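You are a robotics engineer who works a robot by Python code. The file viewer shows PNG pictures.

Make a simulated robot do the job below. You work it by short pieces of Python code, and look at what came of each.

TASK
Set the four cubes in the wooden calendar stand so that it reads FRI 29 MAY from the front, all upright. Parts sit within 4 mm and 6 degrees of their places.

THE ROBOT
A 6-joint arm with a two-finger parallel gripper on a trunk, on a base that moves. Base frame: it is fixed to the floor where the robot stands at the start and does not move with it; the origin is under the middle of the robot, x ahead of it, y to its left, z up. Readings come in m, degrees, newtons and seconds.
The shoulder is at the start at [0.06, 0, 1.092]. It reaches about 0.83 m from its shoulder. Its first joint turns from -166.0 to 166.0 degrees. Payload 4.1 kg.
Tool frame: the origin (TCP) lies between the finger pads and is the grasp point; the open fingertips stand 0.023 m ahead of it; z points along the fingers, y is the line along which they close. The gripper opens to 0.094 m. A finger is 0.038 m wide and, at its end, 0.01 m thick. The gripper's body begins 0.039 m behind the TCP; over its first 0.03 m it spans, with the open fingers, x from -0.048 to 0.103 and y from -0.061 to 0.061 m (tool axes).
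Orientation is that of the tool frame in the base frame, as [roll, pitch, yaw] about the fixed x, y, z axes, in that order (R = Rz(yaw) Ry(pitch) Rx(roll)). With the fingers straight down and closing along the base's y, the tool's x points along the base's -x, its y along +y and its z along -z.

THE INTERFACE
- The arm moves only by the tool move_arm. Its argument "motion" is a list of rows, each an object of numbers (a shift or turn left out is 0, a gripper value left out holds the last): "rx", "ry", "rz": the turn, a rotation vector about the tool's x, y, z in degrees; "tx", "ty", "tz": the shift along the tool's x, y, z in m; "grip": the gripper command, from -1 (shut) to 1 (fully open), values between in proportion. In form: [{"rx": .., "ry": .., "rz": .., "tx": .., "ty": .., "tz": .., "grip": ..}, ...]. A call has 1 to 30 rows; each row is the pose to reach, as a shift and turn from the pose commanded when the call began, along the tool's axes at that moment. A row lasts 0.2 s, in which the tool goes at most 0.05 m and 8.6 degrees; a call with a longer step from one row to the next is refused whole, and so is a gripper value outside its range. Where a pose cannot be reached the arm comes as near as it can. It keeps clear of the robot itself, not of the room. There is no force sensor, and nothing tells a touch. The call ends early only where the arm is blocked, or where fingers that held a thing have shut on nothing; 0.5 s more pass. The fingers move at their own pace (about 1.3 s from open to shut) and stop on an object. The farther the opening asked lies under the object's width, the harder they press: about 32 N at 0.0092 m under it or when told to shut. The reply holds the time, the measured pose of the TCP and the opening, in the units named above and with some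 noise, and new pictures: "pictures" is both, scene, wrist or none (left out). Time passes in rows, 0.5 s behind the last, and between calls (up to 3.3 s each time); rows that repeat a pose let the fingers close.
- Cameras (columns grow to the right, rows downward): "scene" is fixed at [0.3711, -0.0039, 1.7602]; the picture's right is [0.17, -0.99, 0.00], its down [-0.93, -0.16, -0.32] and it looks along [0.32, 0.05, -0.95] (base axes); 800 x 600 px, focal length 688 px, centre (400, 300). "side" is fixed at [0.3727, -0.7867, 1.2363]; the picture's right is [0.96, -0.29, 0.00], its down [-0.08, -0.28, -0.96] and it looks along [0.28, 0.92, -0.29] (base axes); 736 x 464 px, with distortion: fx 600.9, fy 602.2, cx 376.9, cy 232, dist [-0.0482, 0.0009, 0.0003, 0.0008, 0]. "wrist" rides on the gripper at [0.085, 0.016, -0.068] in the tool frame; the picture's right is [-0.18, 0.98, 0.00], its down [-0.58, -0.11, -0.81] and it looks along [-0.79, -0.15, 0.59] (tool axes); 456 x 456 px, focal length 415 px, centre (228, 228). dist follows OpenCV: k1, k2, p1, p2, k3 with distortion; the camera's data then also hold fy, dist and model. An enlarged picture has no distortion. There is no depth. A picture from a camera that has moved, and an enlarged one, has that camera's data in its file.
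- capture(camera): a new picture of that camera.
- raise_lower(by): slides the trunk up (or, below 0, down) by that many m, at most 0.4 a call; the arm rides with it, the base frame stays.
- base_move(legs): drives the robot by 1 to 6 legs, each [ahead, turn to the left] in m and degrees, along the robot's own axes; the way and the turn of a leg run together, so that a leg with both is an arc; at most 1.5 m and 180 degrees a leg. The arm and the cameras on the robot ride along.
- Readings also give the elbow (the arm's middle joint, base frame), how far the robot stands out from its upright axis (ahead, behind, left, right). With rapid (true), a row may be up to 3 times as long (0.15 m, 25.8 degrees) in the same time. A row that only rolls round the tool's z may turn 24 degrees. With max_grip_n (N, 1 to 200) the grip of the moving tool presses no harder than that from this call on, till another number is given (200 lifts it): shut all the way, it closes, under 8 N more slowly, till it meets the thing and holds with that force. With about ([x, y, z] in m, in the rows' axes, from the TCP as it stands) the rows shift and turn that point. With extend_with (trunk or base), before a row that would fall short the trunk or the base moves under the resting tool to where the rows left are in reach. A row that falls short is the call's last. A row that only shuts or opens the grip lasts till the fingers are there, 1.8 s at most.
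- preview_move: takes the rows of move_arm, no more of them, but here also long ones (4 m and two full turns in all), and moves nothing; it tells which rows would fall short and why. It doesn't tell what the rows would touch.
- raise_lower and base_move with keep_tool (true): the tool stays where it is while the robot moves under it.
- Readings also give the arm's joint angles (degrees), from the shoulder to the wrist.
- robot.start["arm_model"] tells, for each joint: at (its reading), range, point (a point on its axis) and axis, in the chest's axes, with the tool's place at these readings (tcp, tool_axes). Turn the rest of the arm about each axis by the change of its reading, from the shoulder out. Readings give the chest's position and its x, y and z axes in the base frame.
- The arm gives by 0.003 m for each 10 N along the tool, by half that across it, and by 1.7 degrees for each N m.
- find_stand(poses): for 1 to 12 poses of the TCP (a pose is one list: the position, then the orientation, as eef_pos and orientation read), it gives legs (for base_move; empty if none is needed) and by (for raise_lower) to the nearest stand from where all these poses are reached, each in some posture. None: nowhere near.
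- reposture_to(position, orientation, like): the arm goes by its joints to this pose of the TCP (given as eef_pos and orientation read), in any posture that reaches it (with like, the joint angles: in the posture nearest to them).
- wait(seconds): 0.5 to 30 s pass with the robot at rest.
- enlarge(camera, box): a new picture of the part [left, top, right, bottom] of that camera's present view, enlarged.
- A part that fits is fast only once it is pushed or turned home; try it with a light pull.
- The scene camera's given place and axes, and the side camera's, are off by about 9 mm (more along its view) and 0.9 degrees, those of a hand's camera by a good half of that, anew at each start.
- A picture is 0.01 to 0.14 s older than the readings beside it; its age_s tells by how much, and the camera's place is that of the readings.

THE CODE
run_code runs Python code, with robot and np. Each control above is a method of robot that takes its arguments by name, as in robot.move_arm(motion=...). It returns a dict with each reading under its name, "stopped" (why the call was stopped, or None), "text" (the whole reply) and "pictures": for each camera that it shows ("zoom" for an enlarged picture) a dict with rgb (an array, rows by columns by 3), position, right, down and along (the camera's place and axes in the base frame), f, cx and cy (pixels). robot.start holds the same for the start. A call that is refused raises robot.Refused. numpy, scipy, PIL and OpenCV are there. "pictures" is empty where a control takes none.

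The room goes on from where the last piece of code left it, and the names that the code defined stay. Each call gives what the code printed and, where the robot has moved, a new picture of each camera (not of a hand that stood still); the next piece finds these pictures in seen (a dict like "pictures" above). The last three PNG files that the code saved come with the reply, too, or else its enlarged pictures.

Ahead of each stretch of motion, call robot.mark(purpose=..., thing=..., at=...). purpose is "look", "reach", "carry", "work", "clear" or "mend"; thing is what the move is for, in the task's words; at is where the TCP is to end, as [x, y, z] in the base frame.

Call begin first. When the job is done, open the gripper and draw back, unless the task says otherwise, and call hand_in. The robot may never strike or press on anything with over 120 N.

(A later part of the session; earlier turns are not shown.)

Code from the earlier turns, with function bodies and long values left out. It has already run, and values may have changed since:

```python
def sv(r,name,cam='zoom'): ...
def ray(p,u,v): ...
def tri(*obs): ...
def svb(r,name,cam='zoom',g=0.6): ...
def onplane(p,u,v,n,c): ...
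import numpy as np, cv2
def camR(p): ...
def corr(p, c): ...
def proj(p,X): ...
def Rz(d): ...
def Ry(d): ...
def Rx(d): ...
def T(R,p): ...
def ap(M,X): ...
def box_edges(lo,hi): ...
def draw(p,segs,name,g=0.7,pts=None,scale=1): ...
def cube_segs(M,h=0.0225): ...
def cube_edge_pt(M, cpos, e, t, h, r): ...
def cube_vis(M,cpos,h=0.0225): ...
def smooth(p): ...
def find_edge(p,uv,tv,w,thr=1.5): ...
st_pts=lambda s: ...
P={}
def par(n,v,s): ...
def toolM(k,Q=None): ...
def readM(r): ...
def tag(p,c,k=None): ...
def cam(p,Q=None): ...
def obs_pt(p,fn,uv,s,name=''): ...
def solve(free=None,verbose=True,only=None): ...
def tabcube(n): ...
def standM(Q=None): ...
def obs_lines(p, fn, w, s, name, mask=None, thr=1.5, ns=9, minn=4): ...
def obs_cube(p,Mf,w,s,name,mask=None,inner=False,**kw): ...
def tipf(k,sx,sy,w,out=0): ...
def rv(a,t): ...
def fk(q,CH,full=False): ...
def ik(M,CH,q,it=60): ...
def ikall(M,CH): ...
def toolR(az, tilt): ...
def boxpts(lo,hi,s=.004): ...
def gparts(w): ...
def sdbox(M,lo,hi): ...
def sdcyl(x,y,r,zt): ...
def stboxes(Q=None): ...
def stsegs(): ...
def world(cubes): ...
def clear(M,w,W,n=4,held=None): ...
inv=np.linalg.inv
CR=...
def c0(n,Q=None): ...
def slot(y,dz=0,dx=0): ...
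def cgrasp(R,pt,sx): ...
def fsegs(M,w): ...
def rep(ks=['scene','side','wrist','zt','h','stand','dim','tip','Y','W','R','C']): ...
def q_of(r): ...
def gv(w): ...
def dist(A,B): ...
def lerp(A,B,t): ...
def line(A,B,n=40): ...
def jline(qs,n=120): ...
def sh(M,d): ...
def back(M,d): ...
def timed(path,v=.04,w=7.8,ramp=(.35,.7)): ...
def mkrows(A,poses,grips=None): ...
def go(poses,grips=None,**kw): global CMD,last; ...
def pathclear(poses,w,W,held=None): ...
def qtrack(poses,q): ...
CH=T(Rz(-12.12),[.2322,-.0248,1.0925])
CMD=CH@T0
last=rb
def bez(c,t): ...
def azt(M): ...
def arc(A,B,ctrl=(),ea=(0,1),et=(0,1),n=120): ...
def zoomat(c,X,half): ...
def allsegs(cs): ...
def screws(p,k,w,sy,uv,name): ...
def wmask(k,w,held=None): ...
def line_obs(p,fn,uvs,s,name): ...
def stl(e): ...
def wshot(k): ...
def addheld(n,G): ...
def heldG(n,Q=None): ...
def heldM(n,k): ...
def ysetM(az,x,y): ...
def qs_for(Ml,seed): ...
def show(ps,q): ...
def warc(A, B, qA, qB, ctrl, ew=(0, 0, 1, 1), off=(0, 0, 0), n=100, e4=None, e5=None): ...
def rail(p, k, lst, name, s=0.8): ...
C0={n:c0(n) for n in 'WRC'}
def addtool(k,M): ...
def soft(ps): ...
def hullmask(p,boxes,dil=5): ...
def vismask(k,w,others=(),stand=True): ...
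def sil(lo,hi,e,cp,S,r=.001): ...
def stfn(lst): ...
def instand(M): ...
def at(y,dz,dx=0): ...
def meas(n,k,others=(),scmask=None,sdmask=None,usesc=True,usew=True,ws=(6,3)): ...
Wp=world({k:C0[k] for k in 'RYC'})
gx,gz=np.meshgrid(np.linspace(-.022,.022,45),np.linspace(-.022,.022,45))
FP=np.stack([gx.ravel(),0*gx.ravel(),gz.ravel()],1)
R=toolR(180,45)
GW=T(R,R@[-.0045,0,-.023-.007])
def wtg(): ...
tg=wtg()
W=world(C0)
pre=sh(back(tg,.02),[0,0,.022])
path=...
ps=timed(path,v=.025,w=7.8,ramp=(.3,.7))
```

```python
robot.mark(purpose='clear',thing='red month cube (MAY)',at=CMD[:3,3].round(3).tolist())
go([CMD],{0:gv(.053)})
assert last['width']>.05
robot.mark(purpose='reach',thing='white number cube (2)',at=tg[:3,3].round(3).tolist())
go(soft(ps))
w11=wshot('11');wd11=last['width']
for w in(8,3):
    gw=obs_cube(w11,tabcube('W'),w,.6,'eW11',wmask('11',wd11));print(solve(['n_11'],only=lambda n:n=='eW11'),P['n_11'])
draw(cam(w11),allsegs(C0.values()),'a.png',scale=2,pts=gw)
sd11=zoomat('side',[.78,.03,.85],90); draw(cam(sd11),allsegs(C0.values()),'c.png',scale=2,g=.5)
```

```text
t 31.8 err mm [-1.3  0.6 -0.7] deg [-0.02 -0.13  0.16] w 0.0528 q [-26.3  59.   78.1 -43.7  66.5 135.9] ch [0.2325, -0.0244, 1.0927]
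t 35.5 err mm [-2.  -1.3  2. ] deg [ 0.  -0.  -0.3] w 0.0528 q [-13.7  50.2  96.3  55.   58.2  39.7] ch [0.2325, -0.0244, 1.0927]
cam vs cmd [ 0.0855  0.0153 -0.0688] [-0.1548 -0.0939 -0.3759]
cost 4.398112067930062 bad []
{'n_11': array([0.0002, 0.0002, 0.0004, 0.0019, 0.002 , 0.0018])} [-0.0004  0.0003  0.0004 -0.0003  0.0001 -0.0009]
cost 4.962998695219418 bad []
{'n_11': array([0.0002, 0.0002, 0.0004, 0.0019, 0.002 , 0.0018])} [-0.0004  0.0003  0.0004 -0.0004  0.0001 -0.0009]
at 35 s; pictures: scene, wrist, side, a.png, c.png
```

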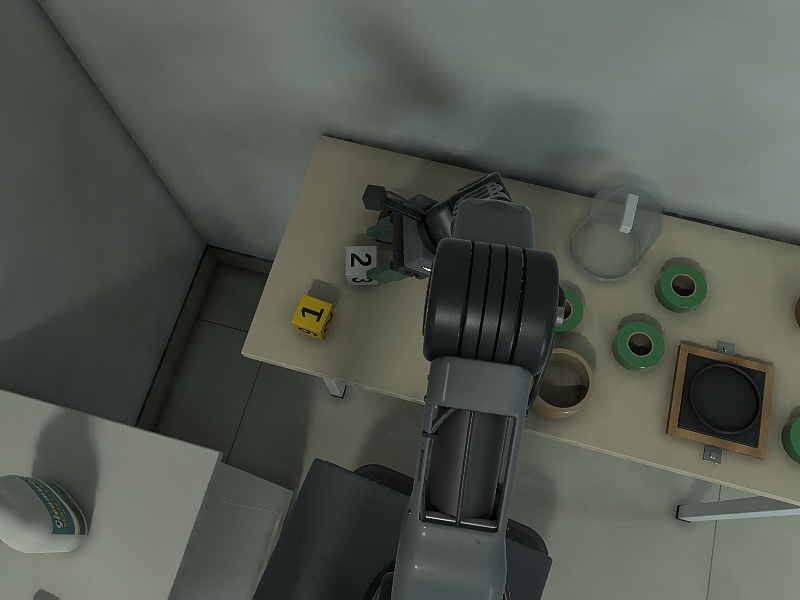

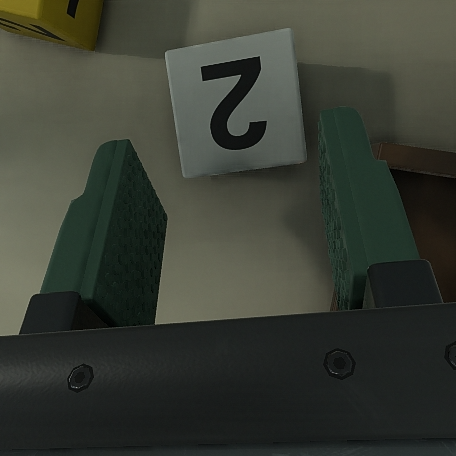

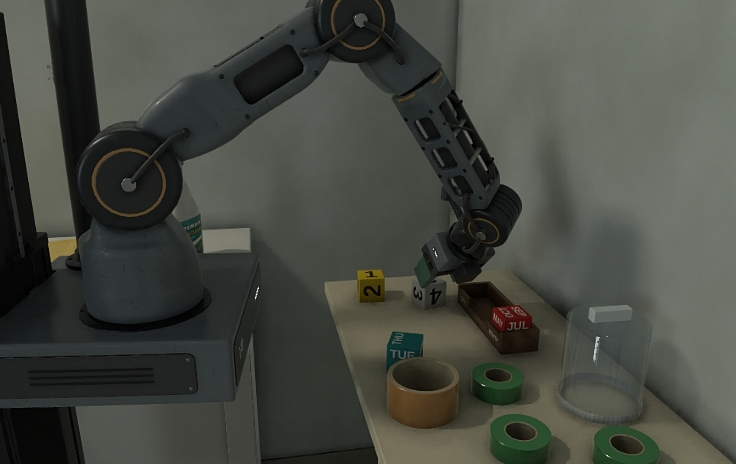

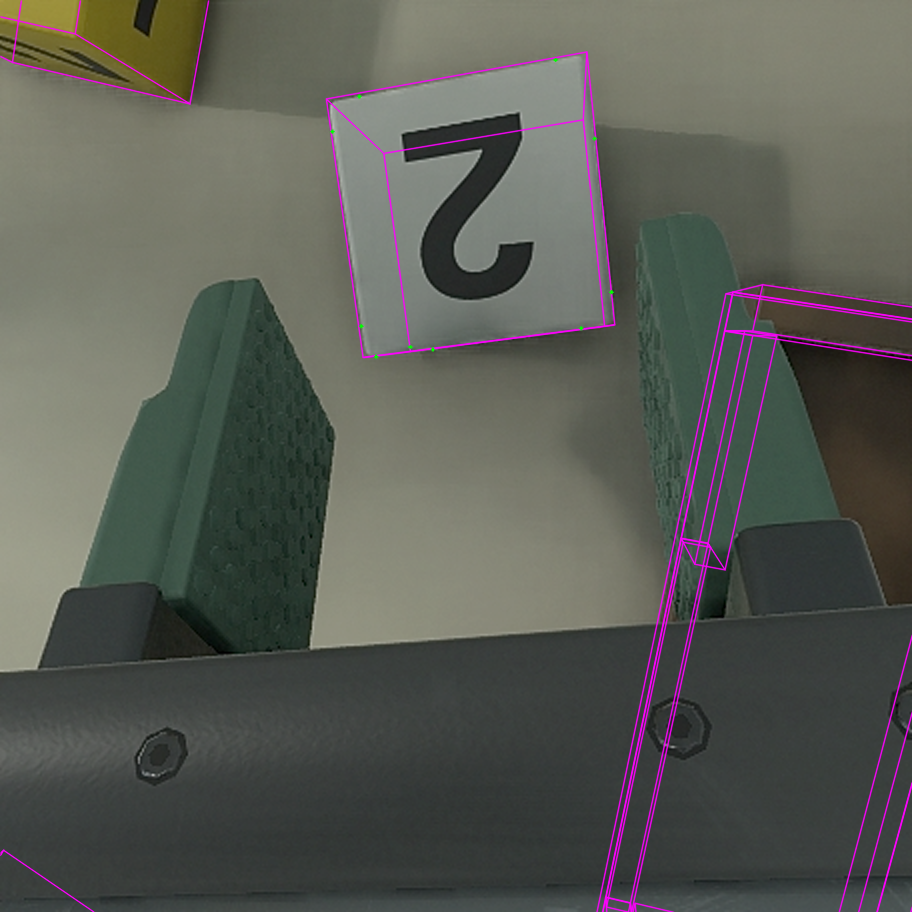

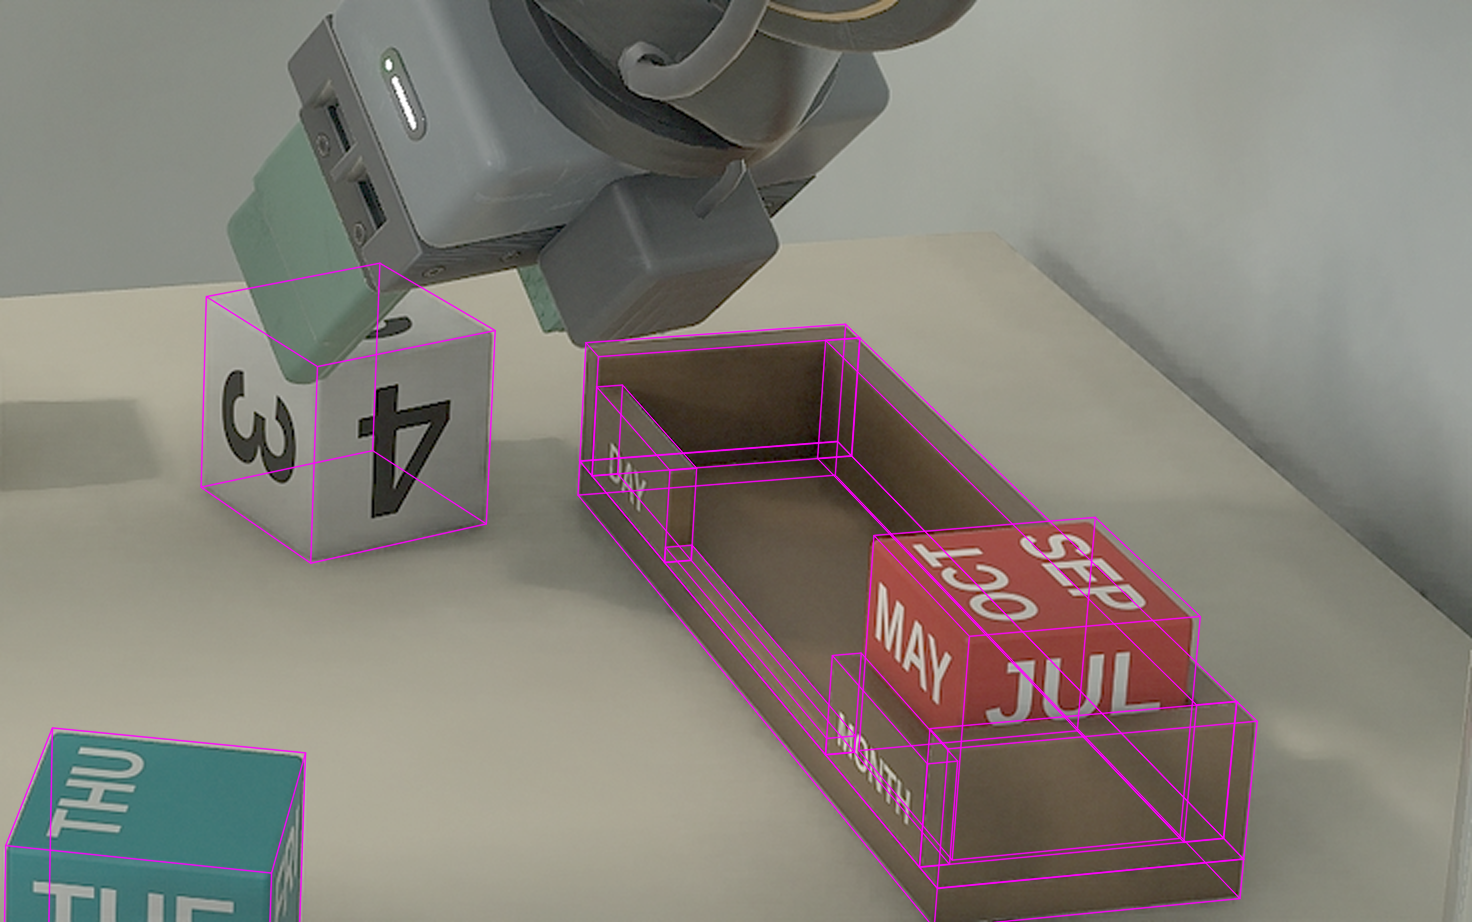

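```python
tg=wtg();ps=timed(line(CMD,tg),v=.013);print(pathclear(line(CMD,tg,12),.053,W))
ps=soft(ps);go(ps+[tg],{len(ps):-1})
w12=wshot('12');wd12=last['width'];addheld('W',inv(GW))
sd12=zoomat('side',C0['W'][:3,3]+[.03,0,.02],80)
for w in (7,3):
    gw=obs_cube(w12,heldM('W','12'),w,.8,'hW12',wmask('12',wd12));gd=obs_cube(sd12,heldM('W','12'),w,.8,'hW12s',vismask('12',wd12)); print(solve(['gW','n_12'],only=lambda n:n.startswith('hW12')),P['gW'],P['n_12'])
draw(cam(w12),allsegs([heldM('W','12')(P)]),'a.png',scale=2,pts=gw);draw(cam(sd12),allsegs([heldM('W','12')(P)]),'c.png',g=.5,pts=gd)
HW=heldG('W');W=world({k:C0[k] for k in 'RYC'})
hov=slot(.0255,.032,-.001)@inv(HW);qh=ikall(hov,CH);print(qh)
```

```text
((2.8, 'fing', 'W'), 4)
t 38.2 err mm [ 0.2 -0.9 -0.5] deg [-0.01  0.07 -0.33] w 0.0443 q [-15.3  55.5  94.5  57.9  55.6  36.9] ch [0.2325, -0.0244, 1.0927]
cam vs cmd [ 0.0855  0.0164 -0.0688] [-0.1289 -0.0866 -0.3374]
cost 0.4272508641849234 bad []
{'gW': array([0.0003, 0.0004, 0.0004, 0.0073, 0.0129, 0.0062]), 'n_12': array([0.0004, 0.0006, 0.0005, 0.002 , 0.002 , 0.002 ])} [-0.0001  0.0001 -0.0001 -0.0012  0.0036 -0.0004] [ 0.0003 -0.0001  0.0001  0.     -0.     -0.0002]
cost 0.3884053843735311 bad []
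{'gW': array([0.0003, 0.0004, 0.0004, 0.0072, 0.0128, 0.006 ]), 'n_12': array([0.0004, 0.0006, 0.0005, 0.002 , 0.002 , 0.002 ])} [-0.0002  0.0001 -0.0002 -0.0002  0.0012  0.0001] [ 0.0003 -0.      0.0001  0.     -0.     -0.0002]
[array([-27.1286,  40.1098, 116.8936,  36.0066, -24.5152, -18.9506]), array([ -27.1235,   40.1078,  116.9055, -144.0208,   24.5216,  161.0728])]
at 38 s; pictures: scene, wrist, side, a.png, c.png
```

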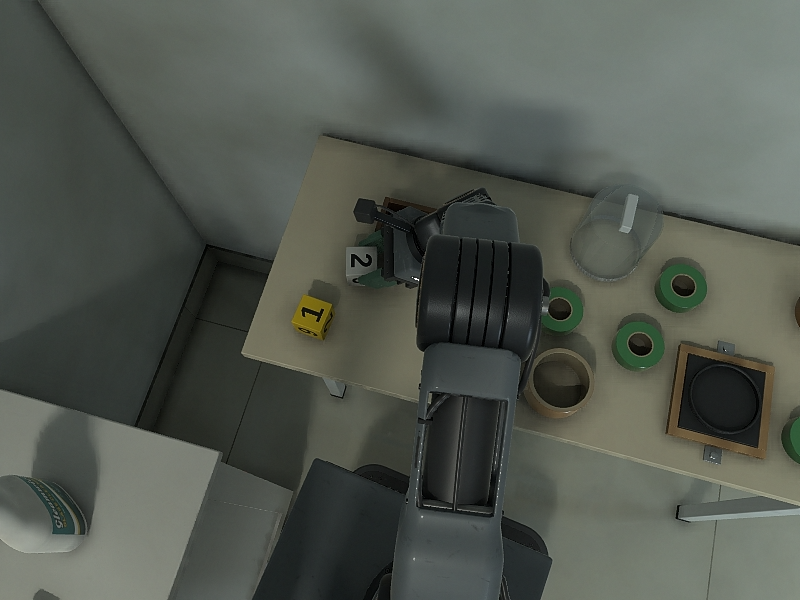

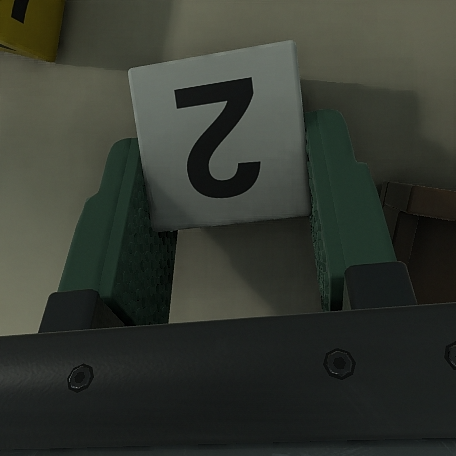

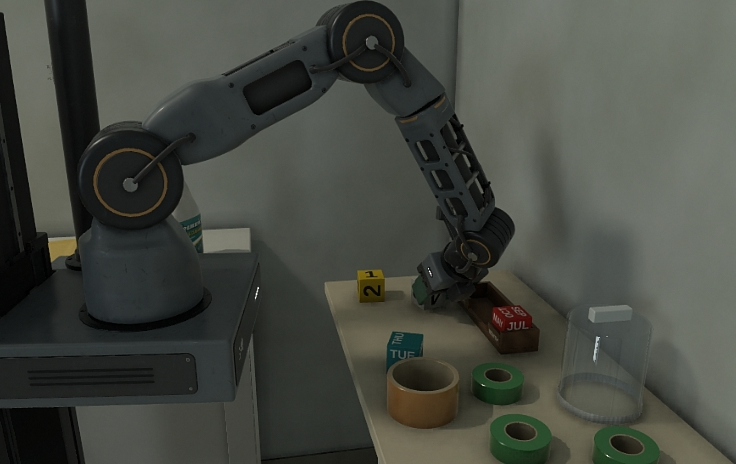

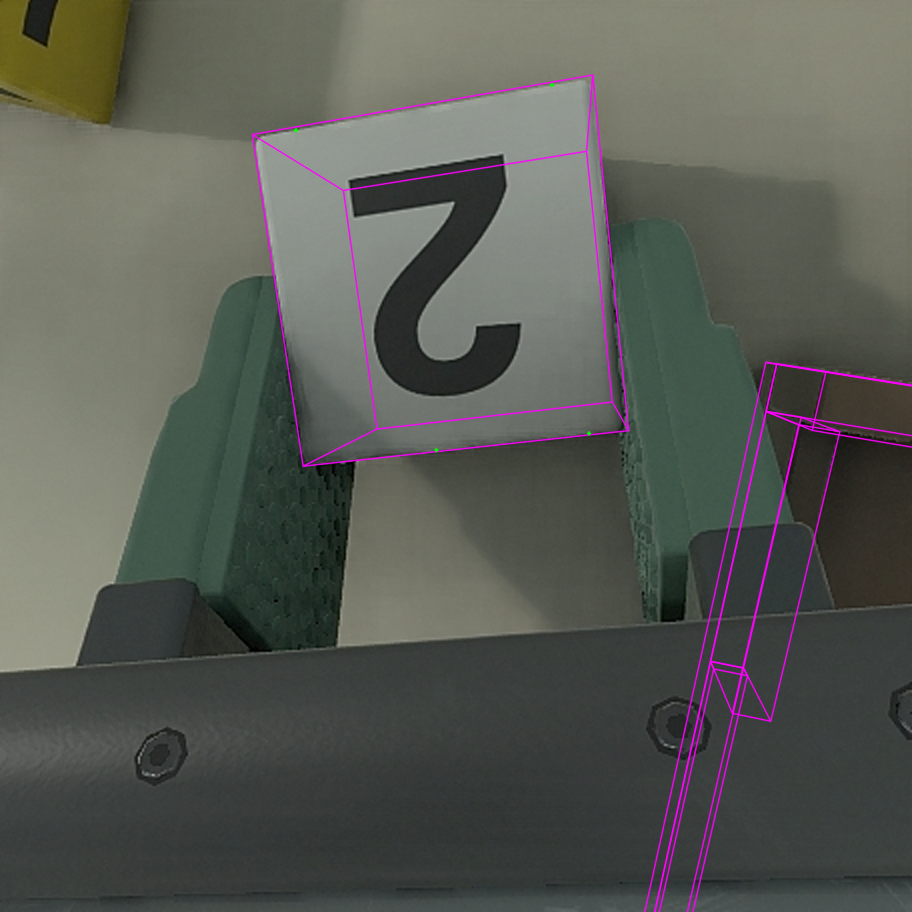

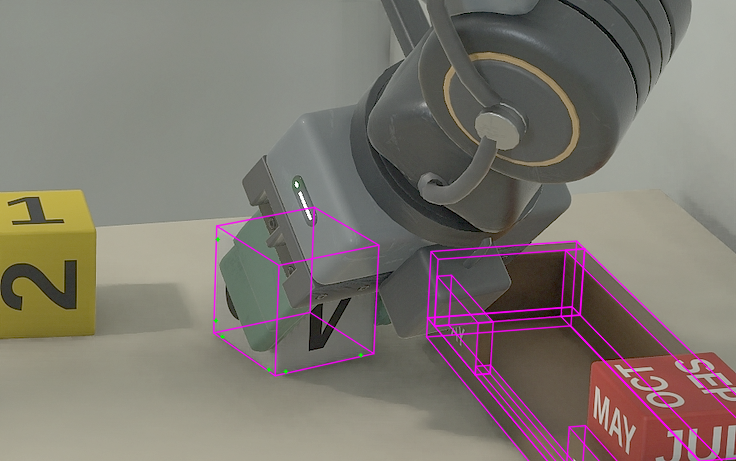

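```python
hov=slot(.0262,.032,-.0005)@inv(HW)
path=warc(CMD,hov,q_of(last),qh[0],[(0,[-.004,0,.06]),(0,[-.005,-.005,.12]),(1,[-.02,0,.06]),(1,[0,0,.03])],ew=(0,0,.1,.8,1,1),off=HW[:3,3])
ps=timed(path,v=.03,w=7.8,ramp=(.25,.55,.85));show(ps,q_of(last));cl=[clear(M,.045,W,1,HW)[0] for M in ps];print(cl)
pv=robot.preview_move(motion=mkrows(CMD,ps[:30]))['text'];print(pv)
if min(cl)[0]>3.5 and min(cl[2:-2])[0]>12 and 'every row' in pv:
    robot.mark(purpose='carry',thing='white number cube (2)',at=(slot(.026)@inv(HW))[:3,3].round(3).tolist())
    go(soft(ps)); m13=meas('W','13',[C0['R']],usesc=False)
    draw(cam(m13[0]),allsegs([heldM('W','13')(P),C0['R']]),'a.png',scale=2,g=.5)
```

```text
[[-15  54  95  58  56  37   0 743 112 848]
 [-15  51  97  58  55  37   0 742 112 863]
 [-16  46 101  57  53  35   0 742 109 887]
 [-16  42 104  56  48  31   0 743 105 906]
 [-17  38 106  54  43  28   0 745 101 917]
 [-18  35 108  53  38  25   0 748  97 926]
 [-19  33 110  52  33  21   0 751  93 932]
 [-20  31 112  50  28  18   0 754  88 936]
 [-21  30 113  49  23  14   0 757  84 938]
 [-22  29 114  47  17  10   0 761  80 939]
 [-22  29 116  46  12   6   0 765  76 939]
 [-23  29 117  44   6   3   0 769  71 938]
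 [-24  29 117  42   1  -1   0 774  67 936]
 [-25  30 118  41  -5  -5   0 778  63 932]
 [-26  32 118  40 -10  -9   0 783  60 926]
 [-26  34 119  38 -16 -13   0 788  56 918]
 [-27  36 118  37 -21 -17   0 792  54 907]
 [-27  39 117  36 -24 -19   0 795  54 894]
 [-27  40 117  36 -24 -19   0 796  54 887]]
[(6.9, 'held', 'table'), (16.7, 'fing', 'left'), (27.4, 'held', 'left'), (39.1, 'held', 'left'), (47.8, 'held', 'left'), (52.2, 'held', 'left'), (53.2, 'held', 'left'), (52.6, 'held', 'left'), (52.2, 'held', 'left'), (50.3, 'held', 'day'), (47.2, 'held', 'day'), (46.0, 'held', 'day'), (47.1, 'held', 'day'), (49.7, 'held', 'day'), (41.8, 'held', 'back'), (32.9, 'held', 'back'), (23.1, 'held', 'back'), (11.3, 'held', 'back'), (4.2, 'held', 'back')]
every row is in reach
t 42.6 err mm [ 0.7 -0.4  0.2] deg [ 0.16  0.05 -0.13] w 0.0442 q [-27.1  40.1 116.7  36.  -24.3 -18.9] ch [0.2326, -0.0243, 1.0927]
cam vs cmd [ 0.0843  0.017  -0.0685] [ 0.2809 -0.0351 -0.029 ]
cost 3.744575602690272 bad []
cost 3.598394058345196 bad []
n [ 0.0003  0.0001  0.0005  0.0006 -0.0001 -0.0005] {'n_13': array([0.0003, 0.0006, 0.0003, 0.002 , 0.0019, 0.002 ])} in stand (array([-0.2 , 26.37, 32.48]), array([ 0.04, -0.  , -0.03]))
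at 43 s; pictures: scene, wrist, side, b.png, c.png, a.png
```

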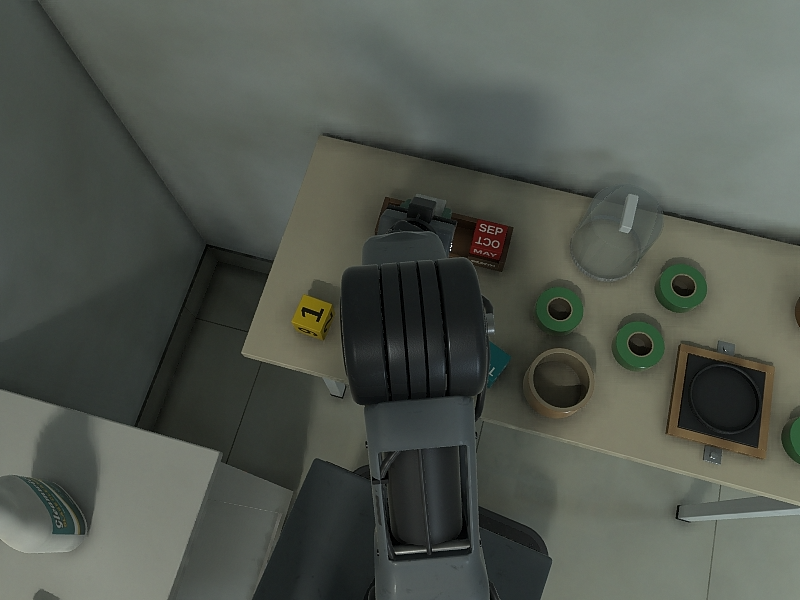

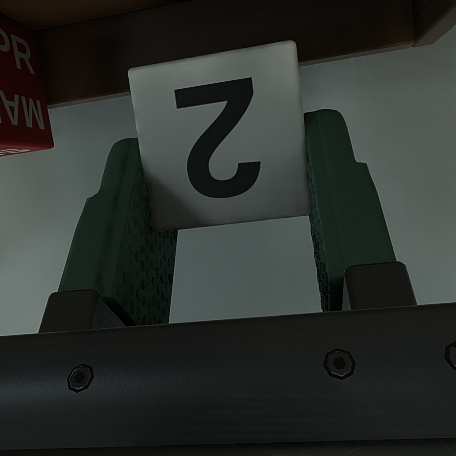

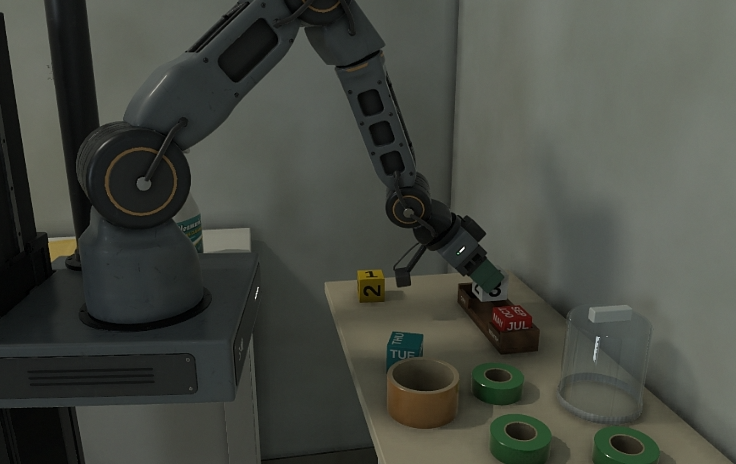

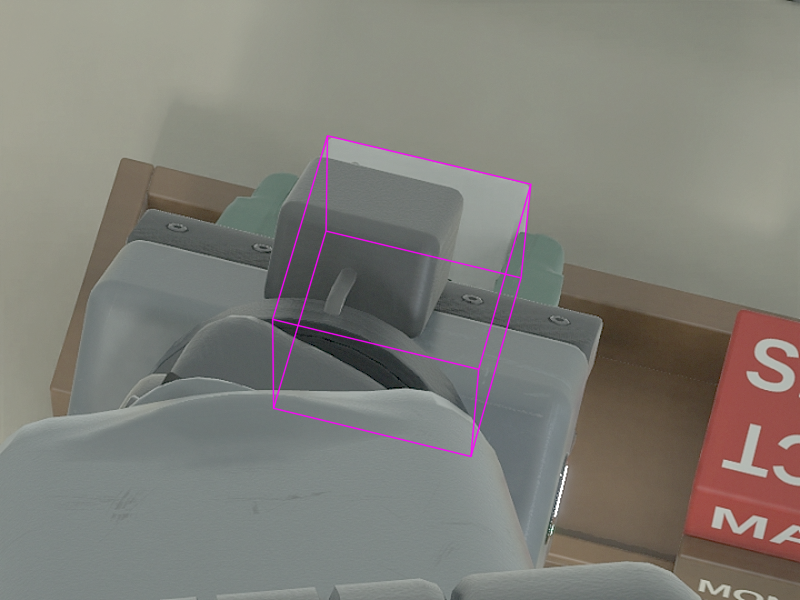

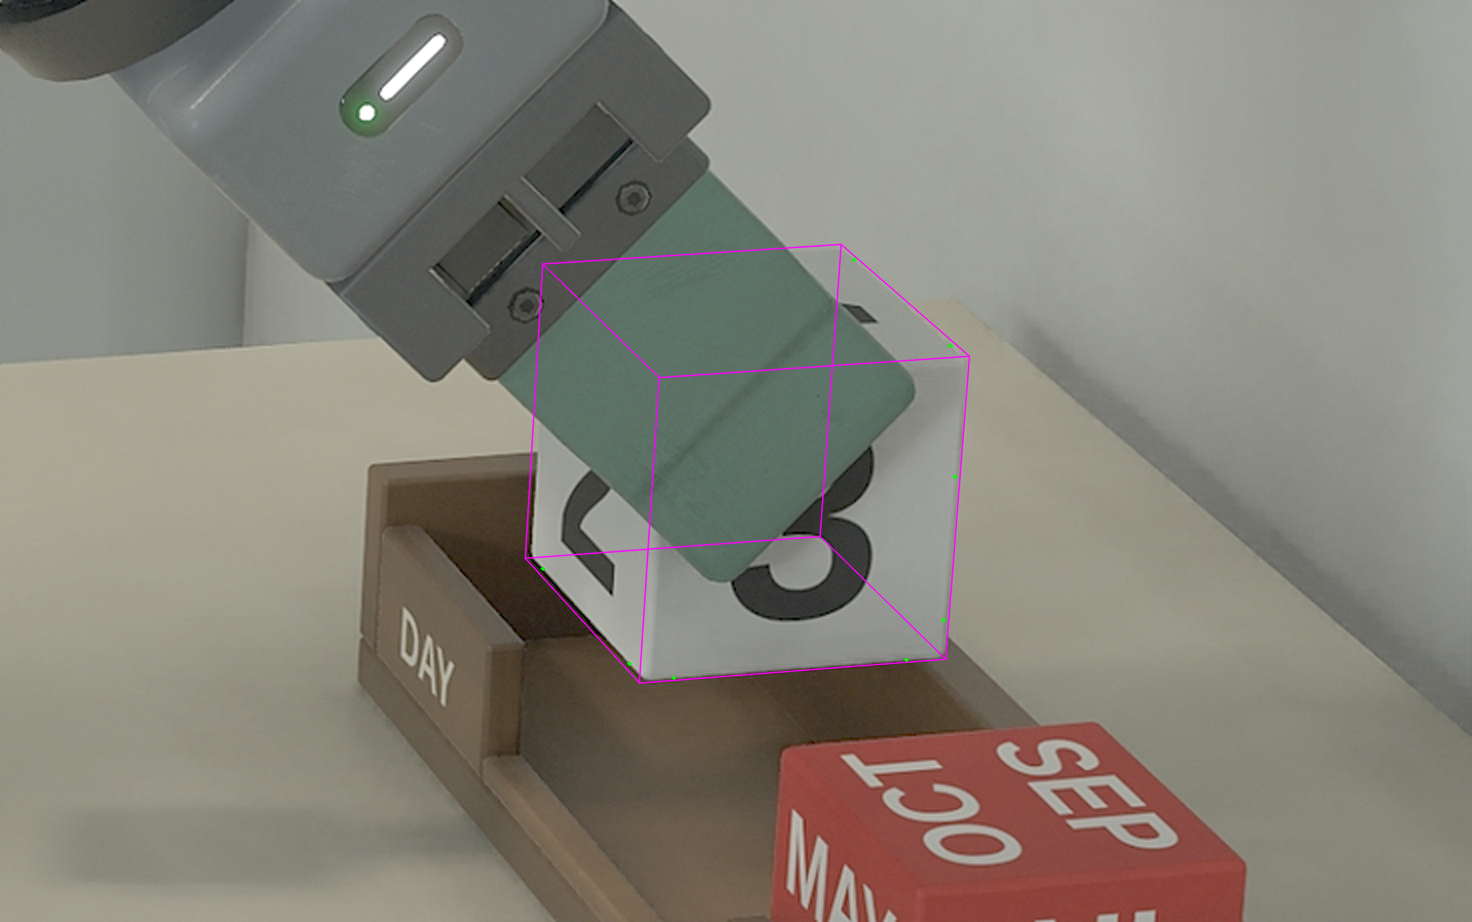

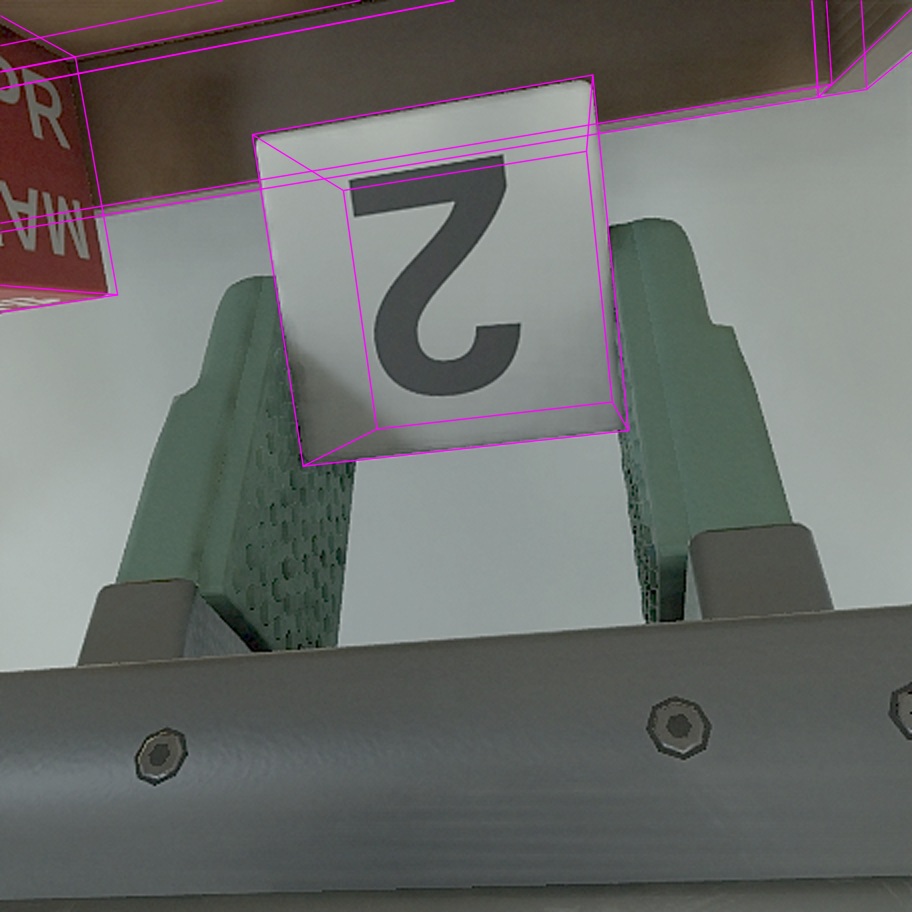

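```python
rail(m13[1],'13',[(-1,2,177,227),(-1,1,262,248),(-1,-1,472,299),(-1,-2,559,320)],'m13r')
screws(m13[2],'13',last['width'],-1,np.array([(526,305),(633,198)])/2,'m13f')
obs_cube(m13[1],heldM('W','13'),4,.7,'m13c',vismask('13',last['width']))
SG=solve(verbose=True);print(P['gW'],P['n_13'],P['dim'],instand(heldM('W','13')(P)))
He=inv(CMD)@heldM('W','13')(P)
assert abs(instand(heldM('W','13')(P))[0][0])<1
go([at(.0264,.027,-.0003),at(.0264,.0235,-.0001),at(.0264,.0205,.0001),at(.0264,.016,.0001)])
m14=meas('W','14',[C0['R']],scmask=lambda uv,X,c:uv[1]<280)
```

```text
cost 111.30983173825793 bad [('stfBL', 1.6), ('stFRb', 1.8), ('stBRb', 1.8), ('eWside', 1.6), ('ft0', 1.5), ('eY2s', 1.9), ('eR6', 1.7)]
[-0.0001  0.0006 -0.0001  0.0019  0.0049  0.0021] [ 0.0008  0.0001  0.0001  0.0014  0.0002 -0.0004] [0.0311 0.0991 0.036  0.029  0.0231 0.0909 0.0081 0.0449 0.029  0.0116] (array([ 0.32, 26.9 , 32.15]), array([ 0.08,  0.23, -0.21]))
t 43.8 err mm [ 0.  -0.2 -0.8] deg [-0.12  0.11  0.21] w 0.0442 q [-27.2  42.9 116.   33.5 -26.2 -16.7] ch [0.2327, -0.0243, 1.0927]
cam vs cmd [ 0.0859  0.0164 -0.0691] [-0.0876  0.1712  0.1305]
cost 3.4882610786110173 bad []
cost 3.324563950650991 bad []
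n [ 0.0002  0.0003 -0.0005 -0.0005 -0.0001  0.0006] {'n_14': array([0.0002, 0.0005, 0.0003, 0.0019, 0.002 , 0.0019])} in stand (array([-0.52, 26.52, 15.45]), array([-0.1 , -0.03,  0.06]))
at 44 s; pictures: scene, wrist, side, a.png, b.png, c.png
```

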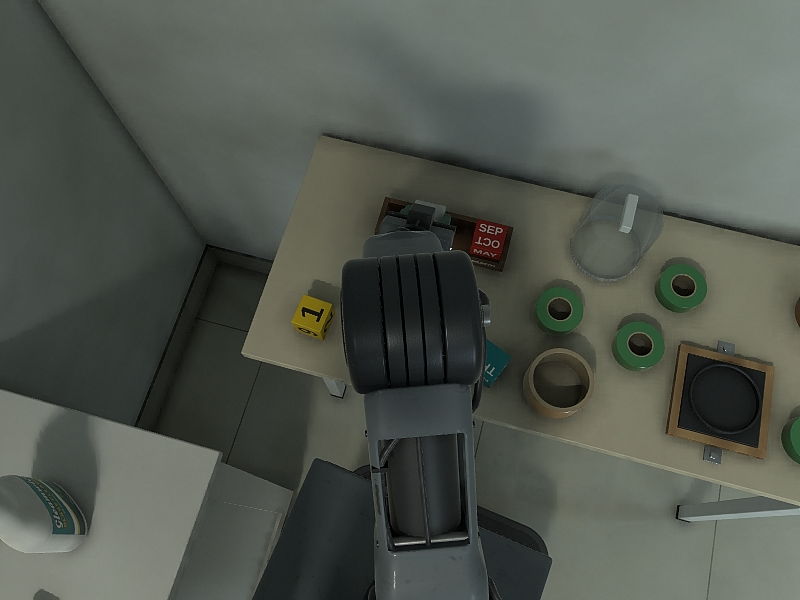

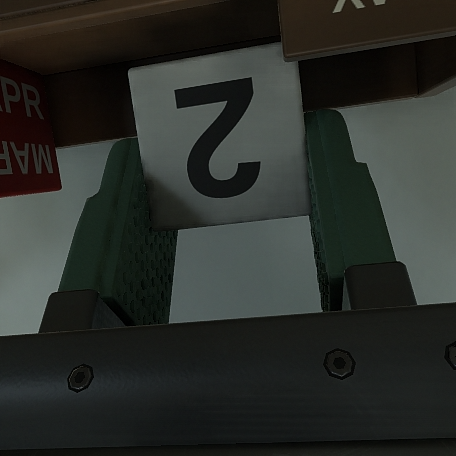

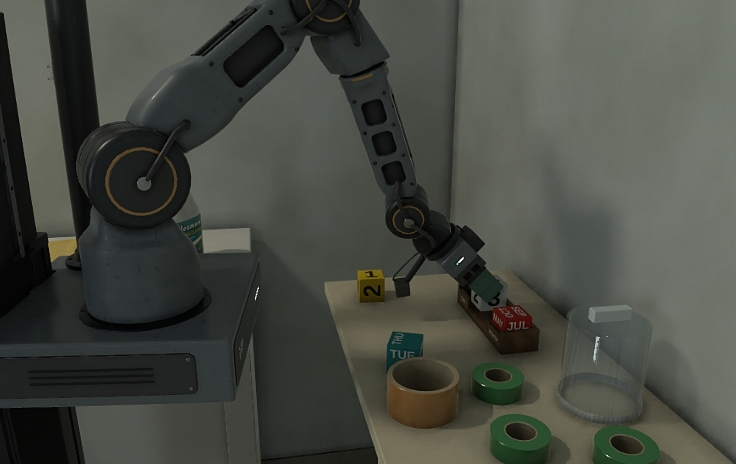

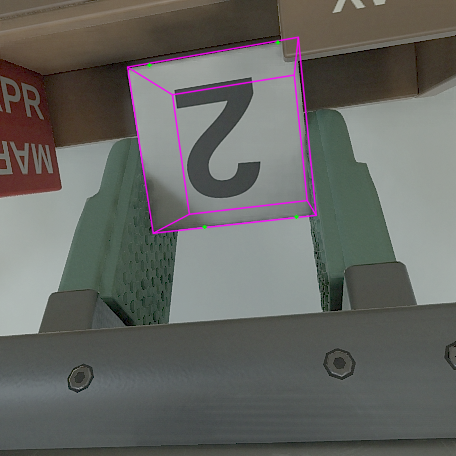

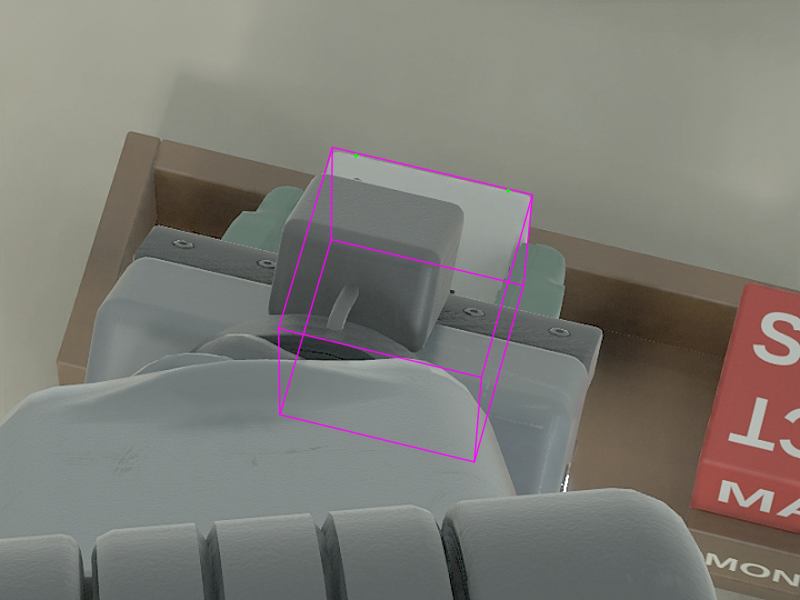

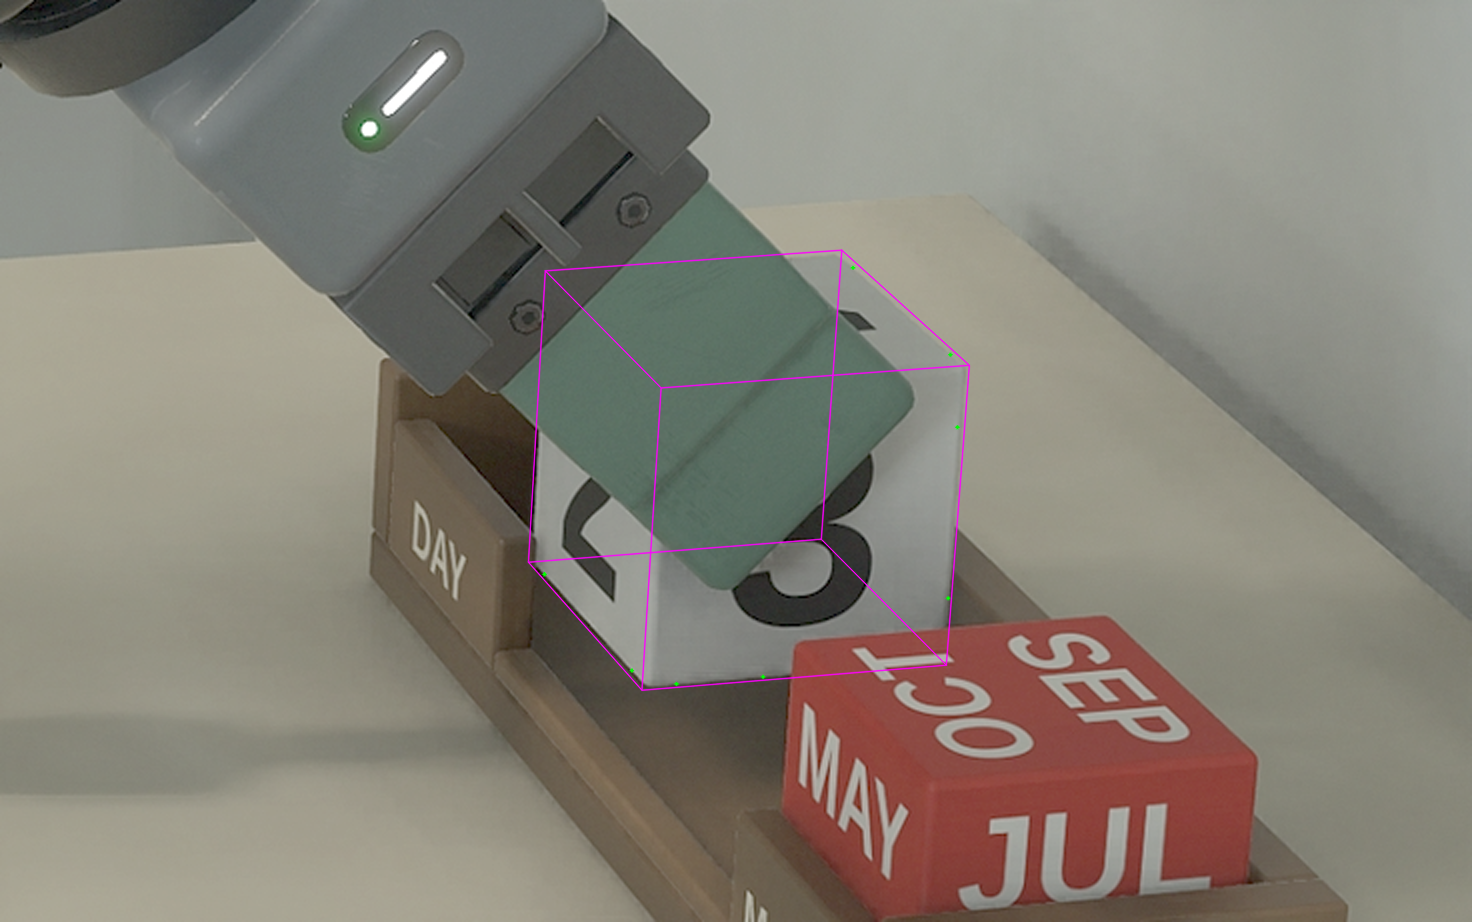

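```python
He=inv(CMD)@heldM('W','14')(P)
go([at(.0264,.010,0),at(.0263,.005,.0001),at(.0263,.002,.0001),at(.0263,.0003,.0001)])
m15=meas('W','15',[C0['R']],scmask=lambda uv,X,c:uv[1]<280)
scy=zoomat('scene',C0['Y'][:3,3],60);sdy=zoomat('side',C0['Y'][:3,3],60)
par('Y3',[*C0['Y'][:2,3],260],[.1,.1,20])
for w in(6,3):
    gs=obs_cube(scy,tabcube('Y3'),w,.7,'eY3c');gd=obs_cube(sdy,tabcube('Y3'),w,.7,'eY3s');print(solve(['Y3'],only=lambda n:n in('eY3c','eY3s')),P['Y3'])
C0['Y']=tabcube('Y3')(P)@T(Ry(90)@CR['Y'],[0,0,0]);C0['W']=heldM('W','15')(P)
draw(cam(scy),cube_segs(C0['Y']),'b.png',pts=gs)
```

```text
t 44.9 err mm [-0.6  1.4 -0.6] deg [-0.22  0.09  0.26] w 0.0442 q [-27.2  45.4 115.2  31.7 -27.6 -14.6] ch [0.2325, -0.0244, 1.0927]
cam vs cmd [ 0.0864  0.0169 -0.07  ] [-0.18   0.158  0.154]
cost 3.4408812235134056 bad []
cost 2.7804764119826304 bad []
n [-0.0006  0.0005 -0.0005 -0.0002  0.0005  0.0005] {'n_15': array([0.0003, 0.0005, 0.0003, 0.002 , 0.002 , 0.0019])} in stand (array([-0.76, 26.48,  0.22]), array([ 0.02,  0.03, -0.  ]))
cost 17.4838387292 bad [('eY3s', 3.3)]
{'Y3': array([0.0001, 0.0001, 0.1668])} [  0.6495   0.1895 259.7893]
cost 3.940347563352203 bad []
{'Y3': array([0.0001, 0.0001, 0.1573])} [  0.6495   0.1895 259.7331]
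at 45 s; pictures: scene, wrist, side, a.png, c.png, b.png
```

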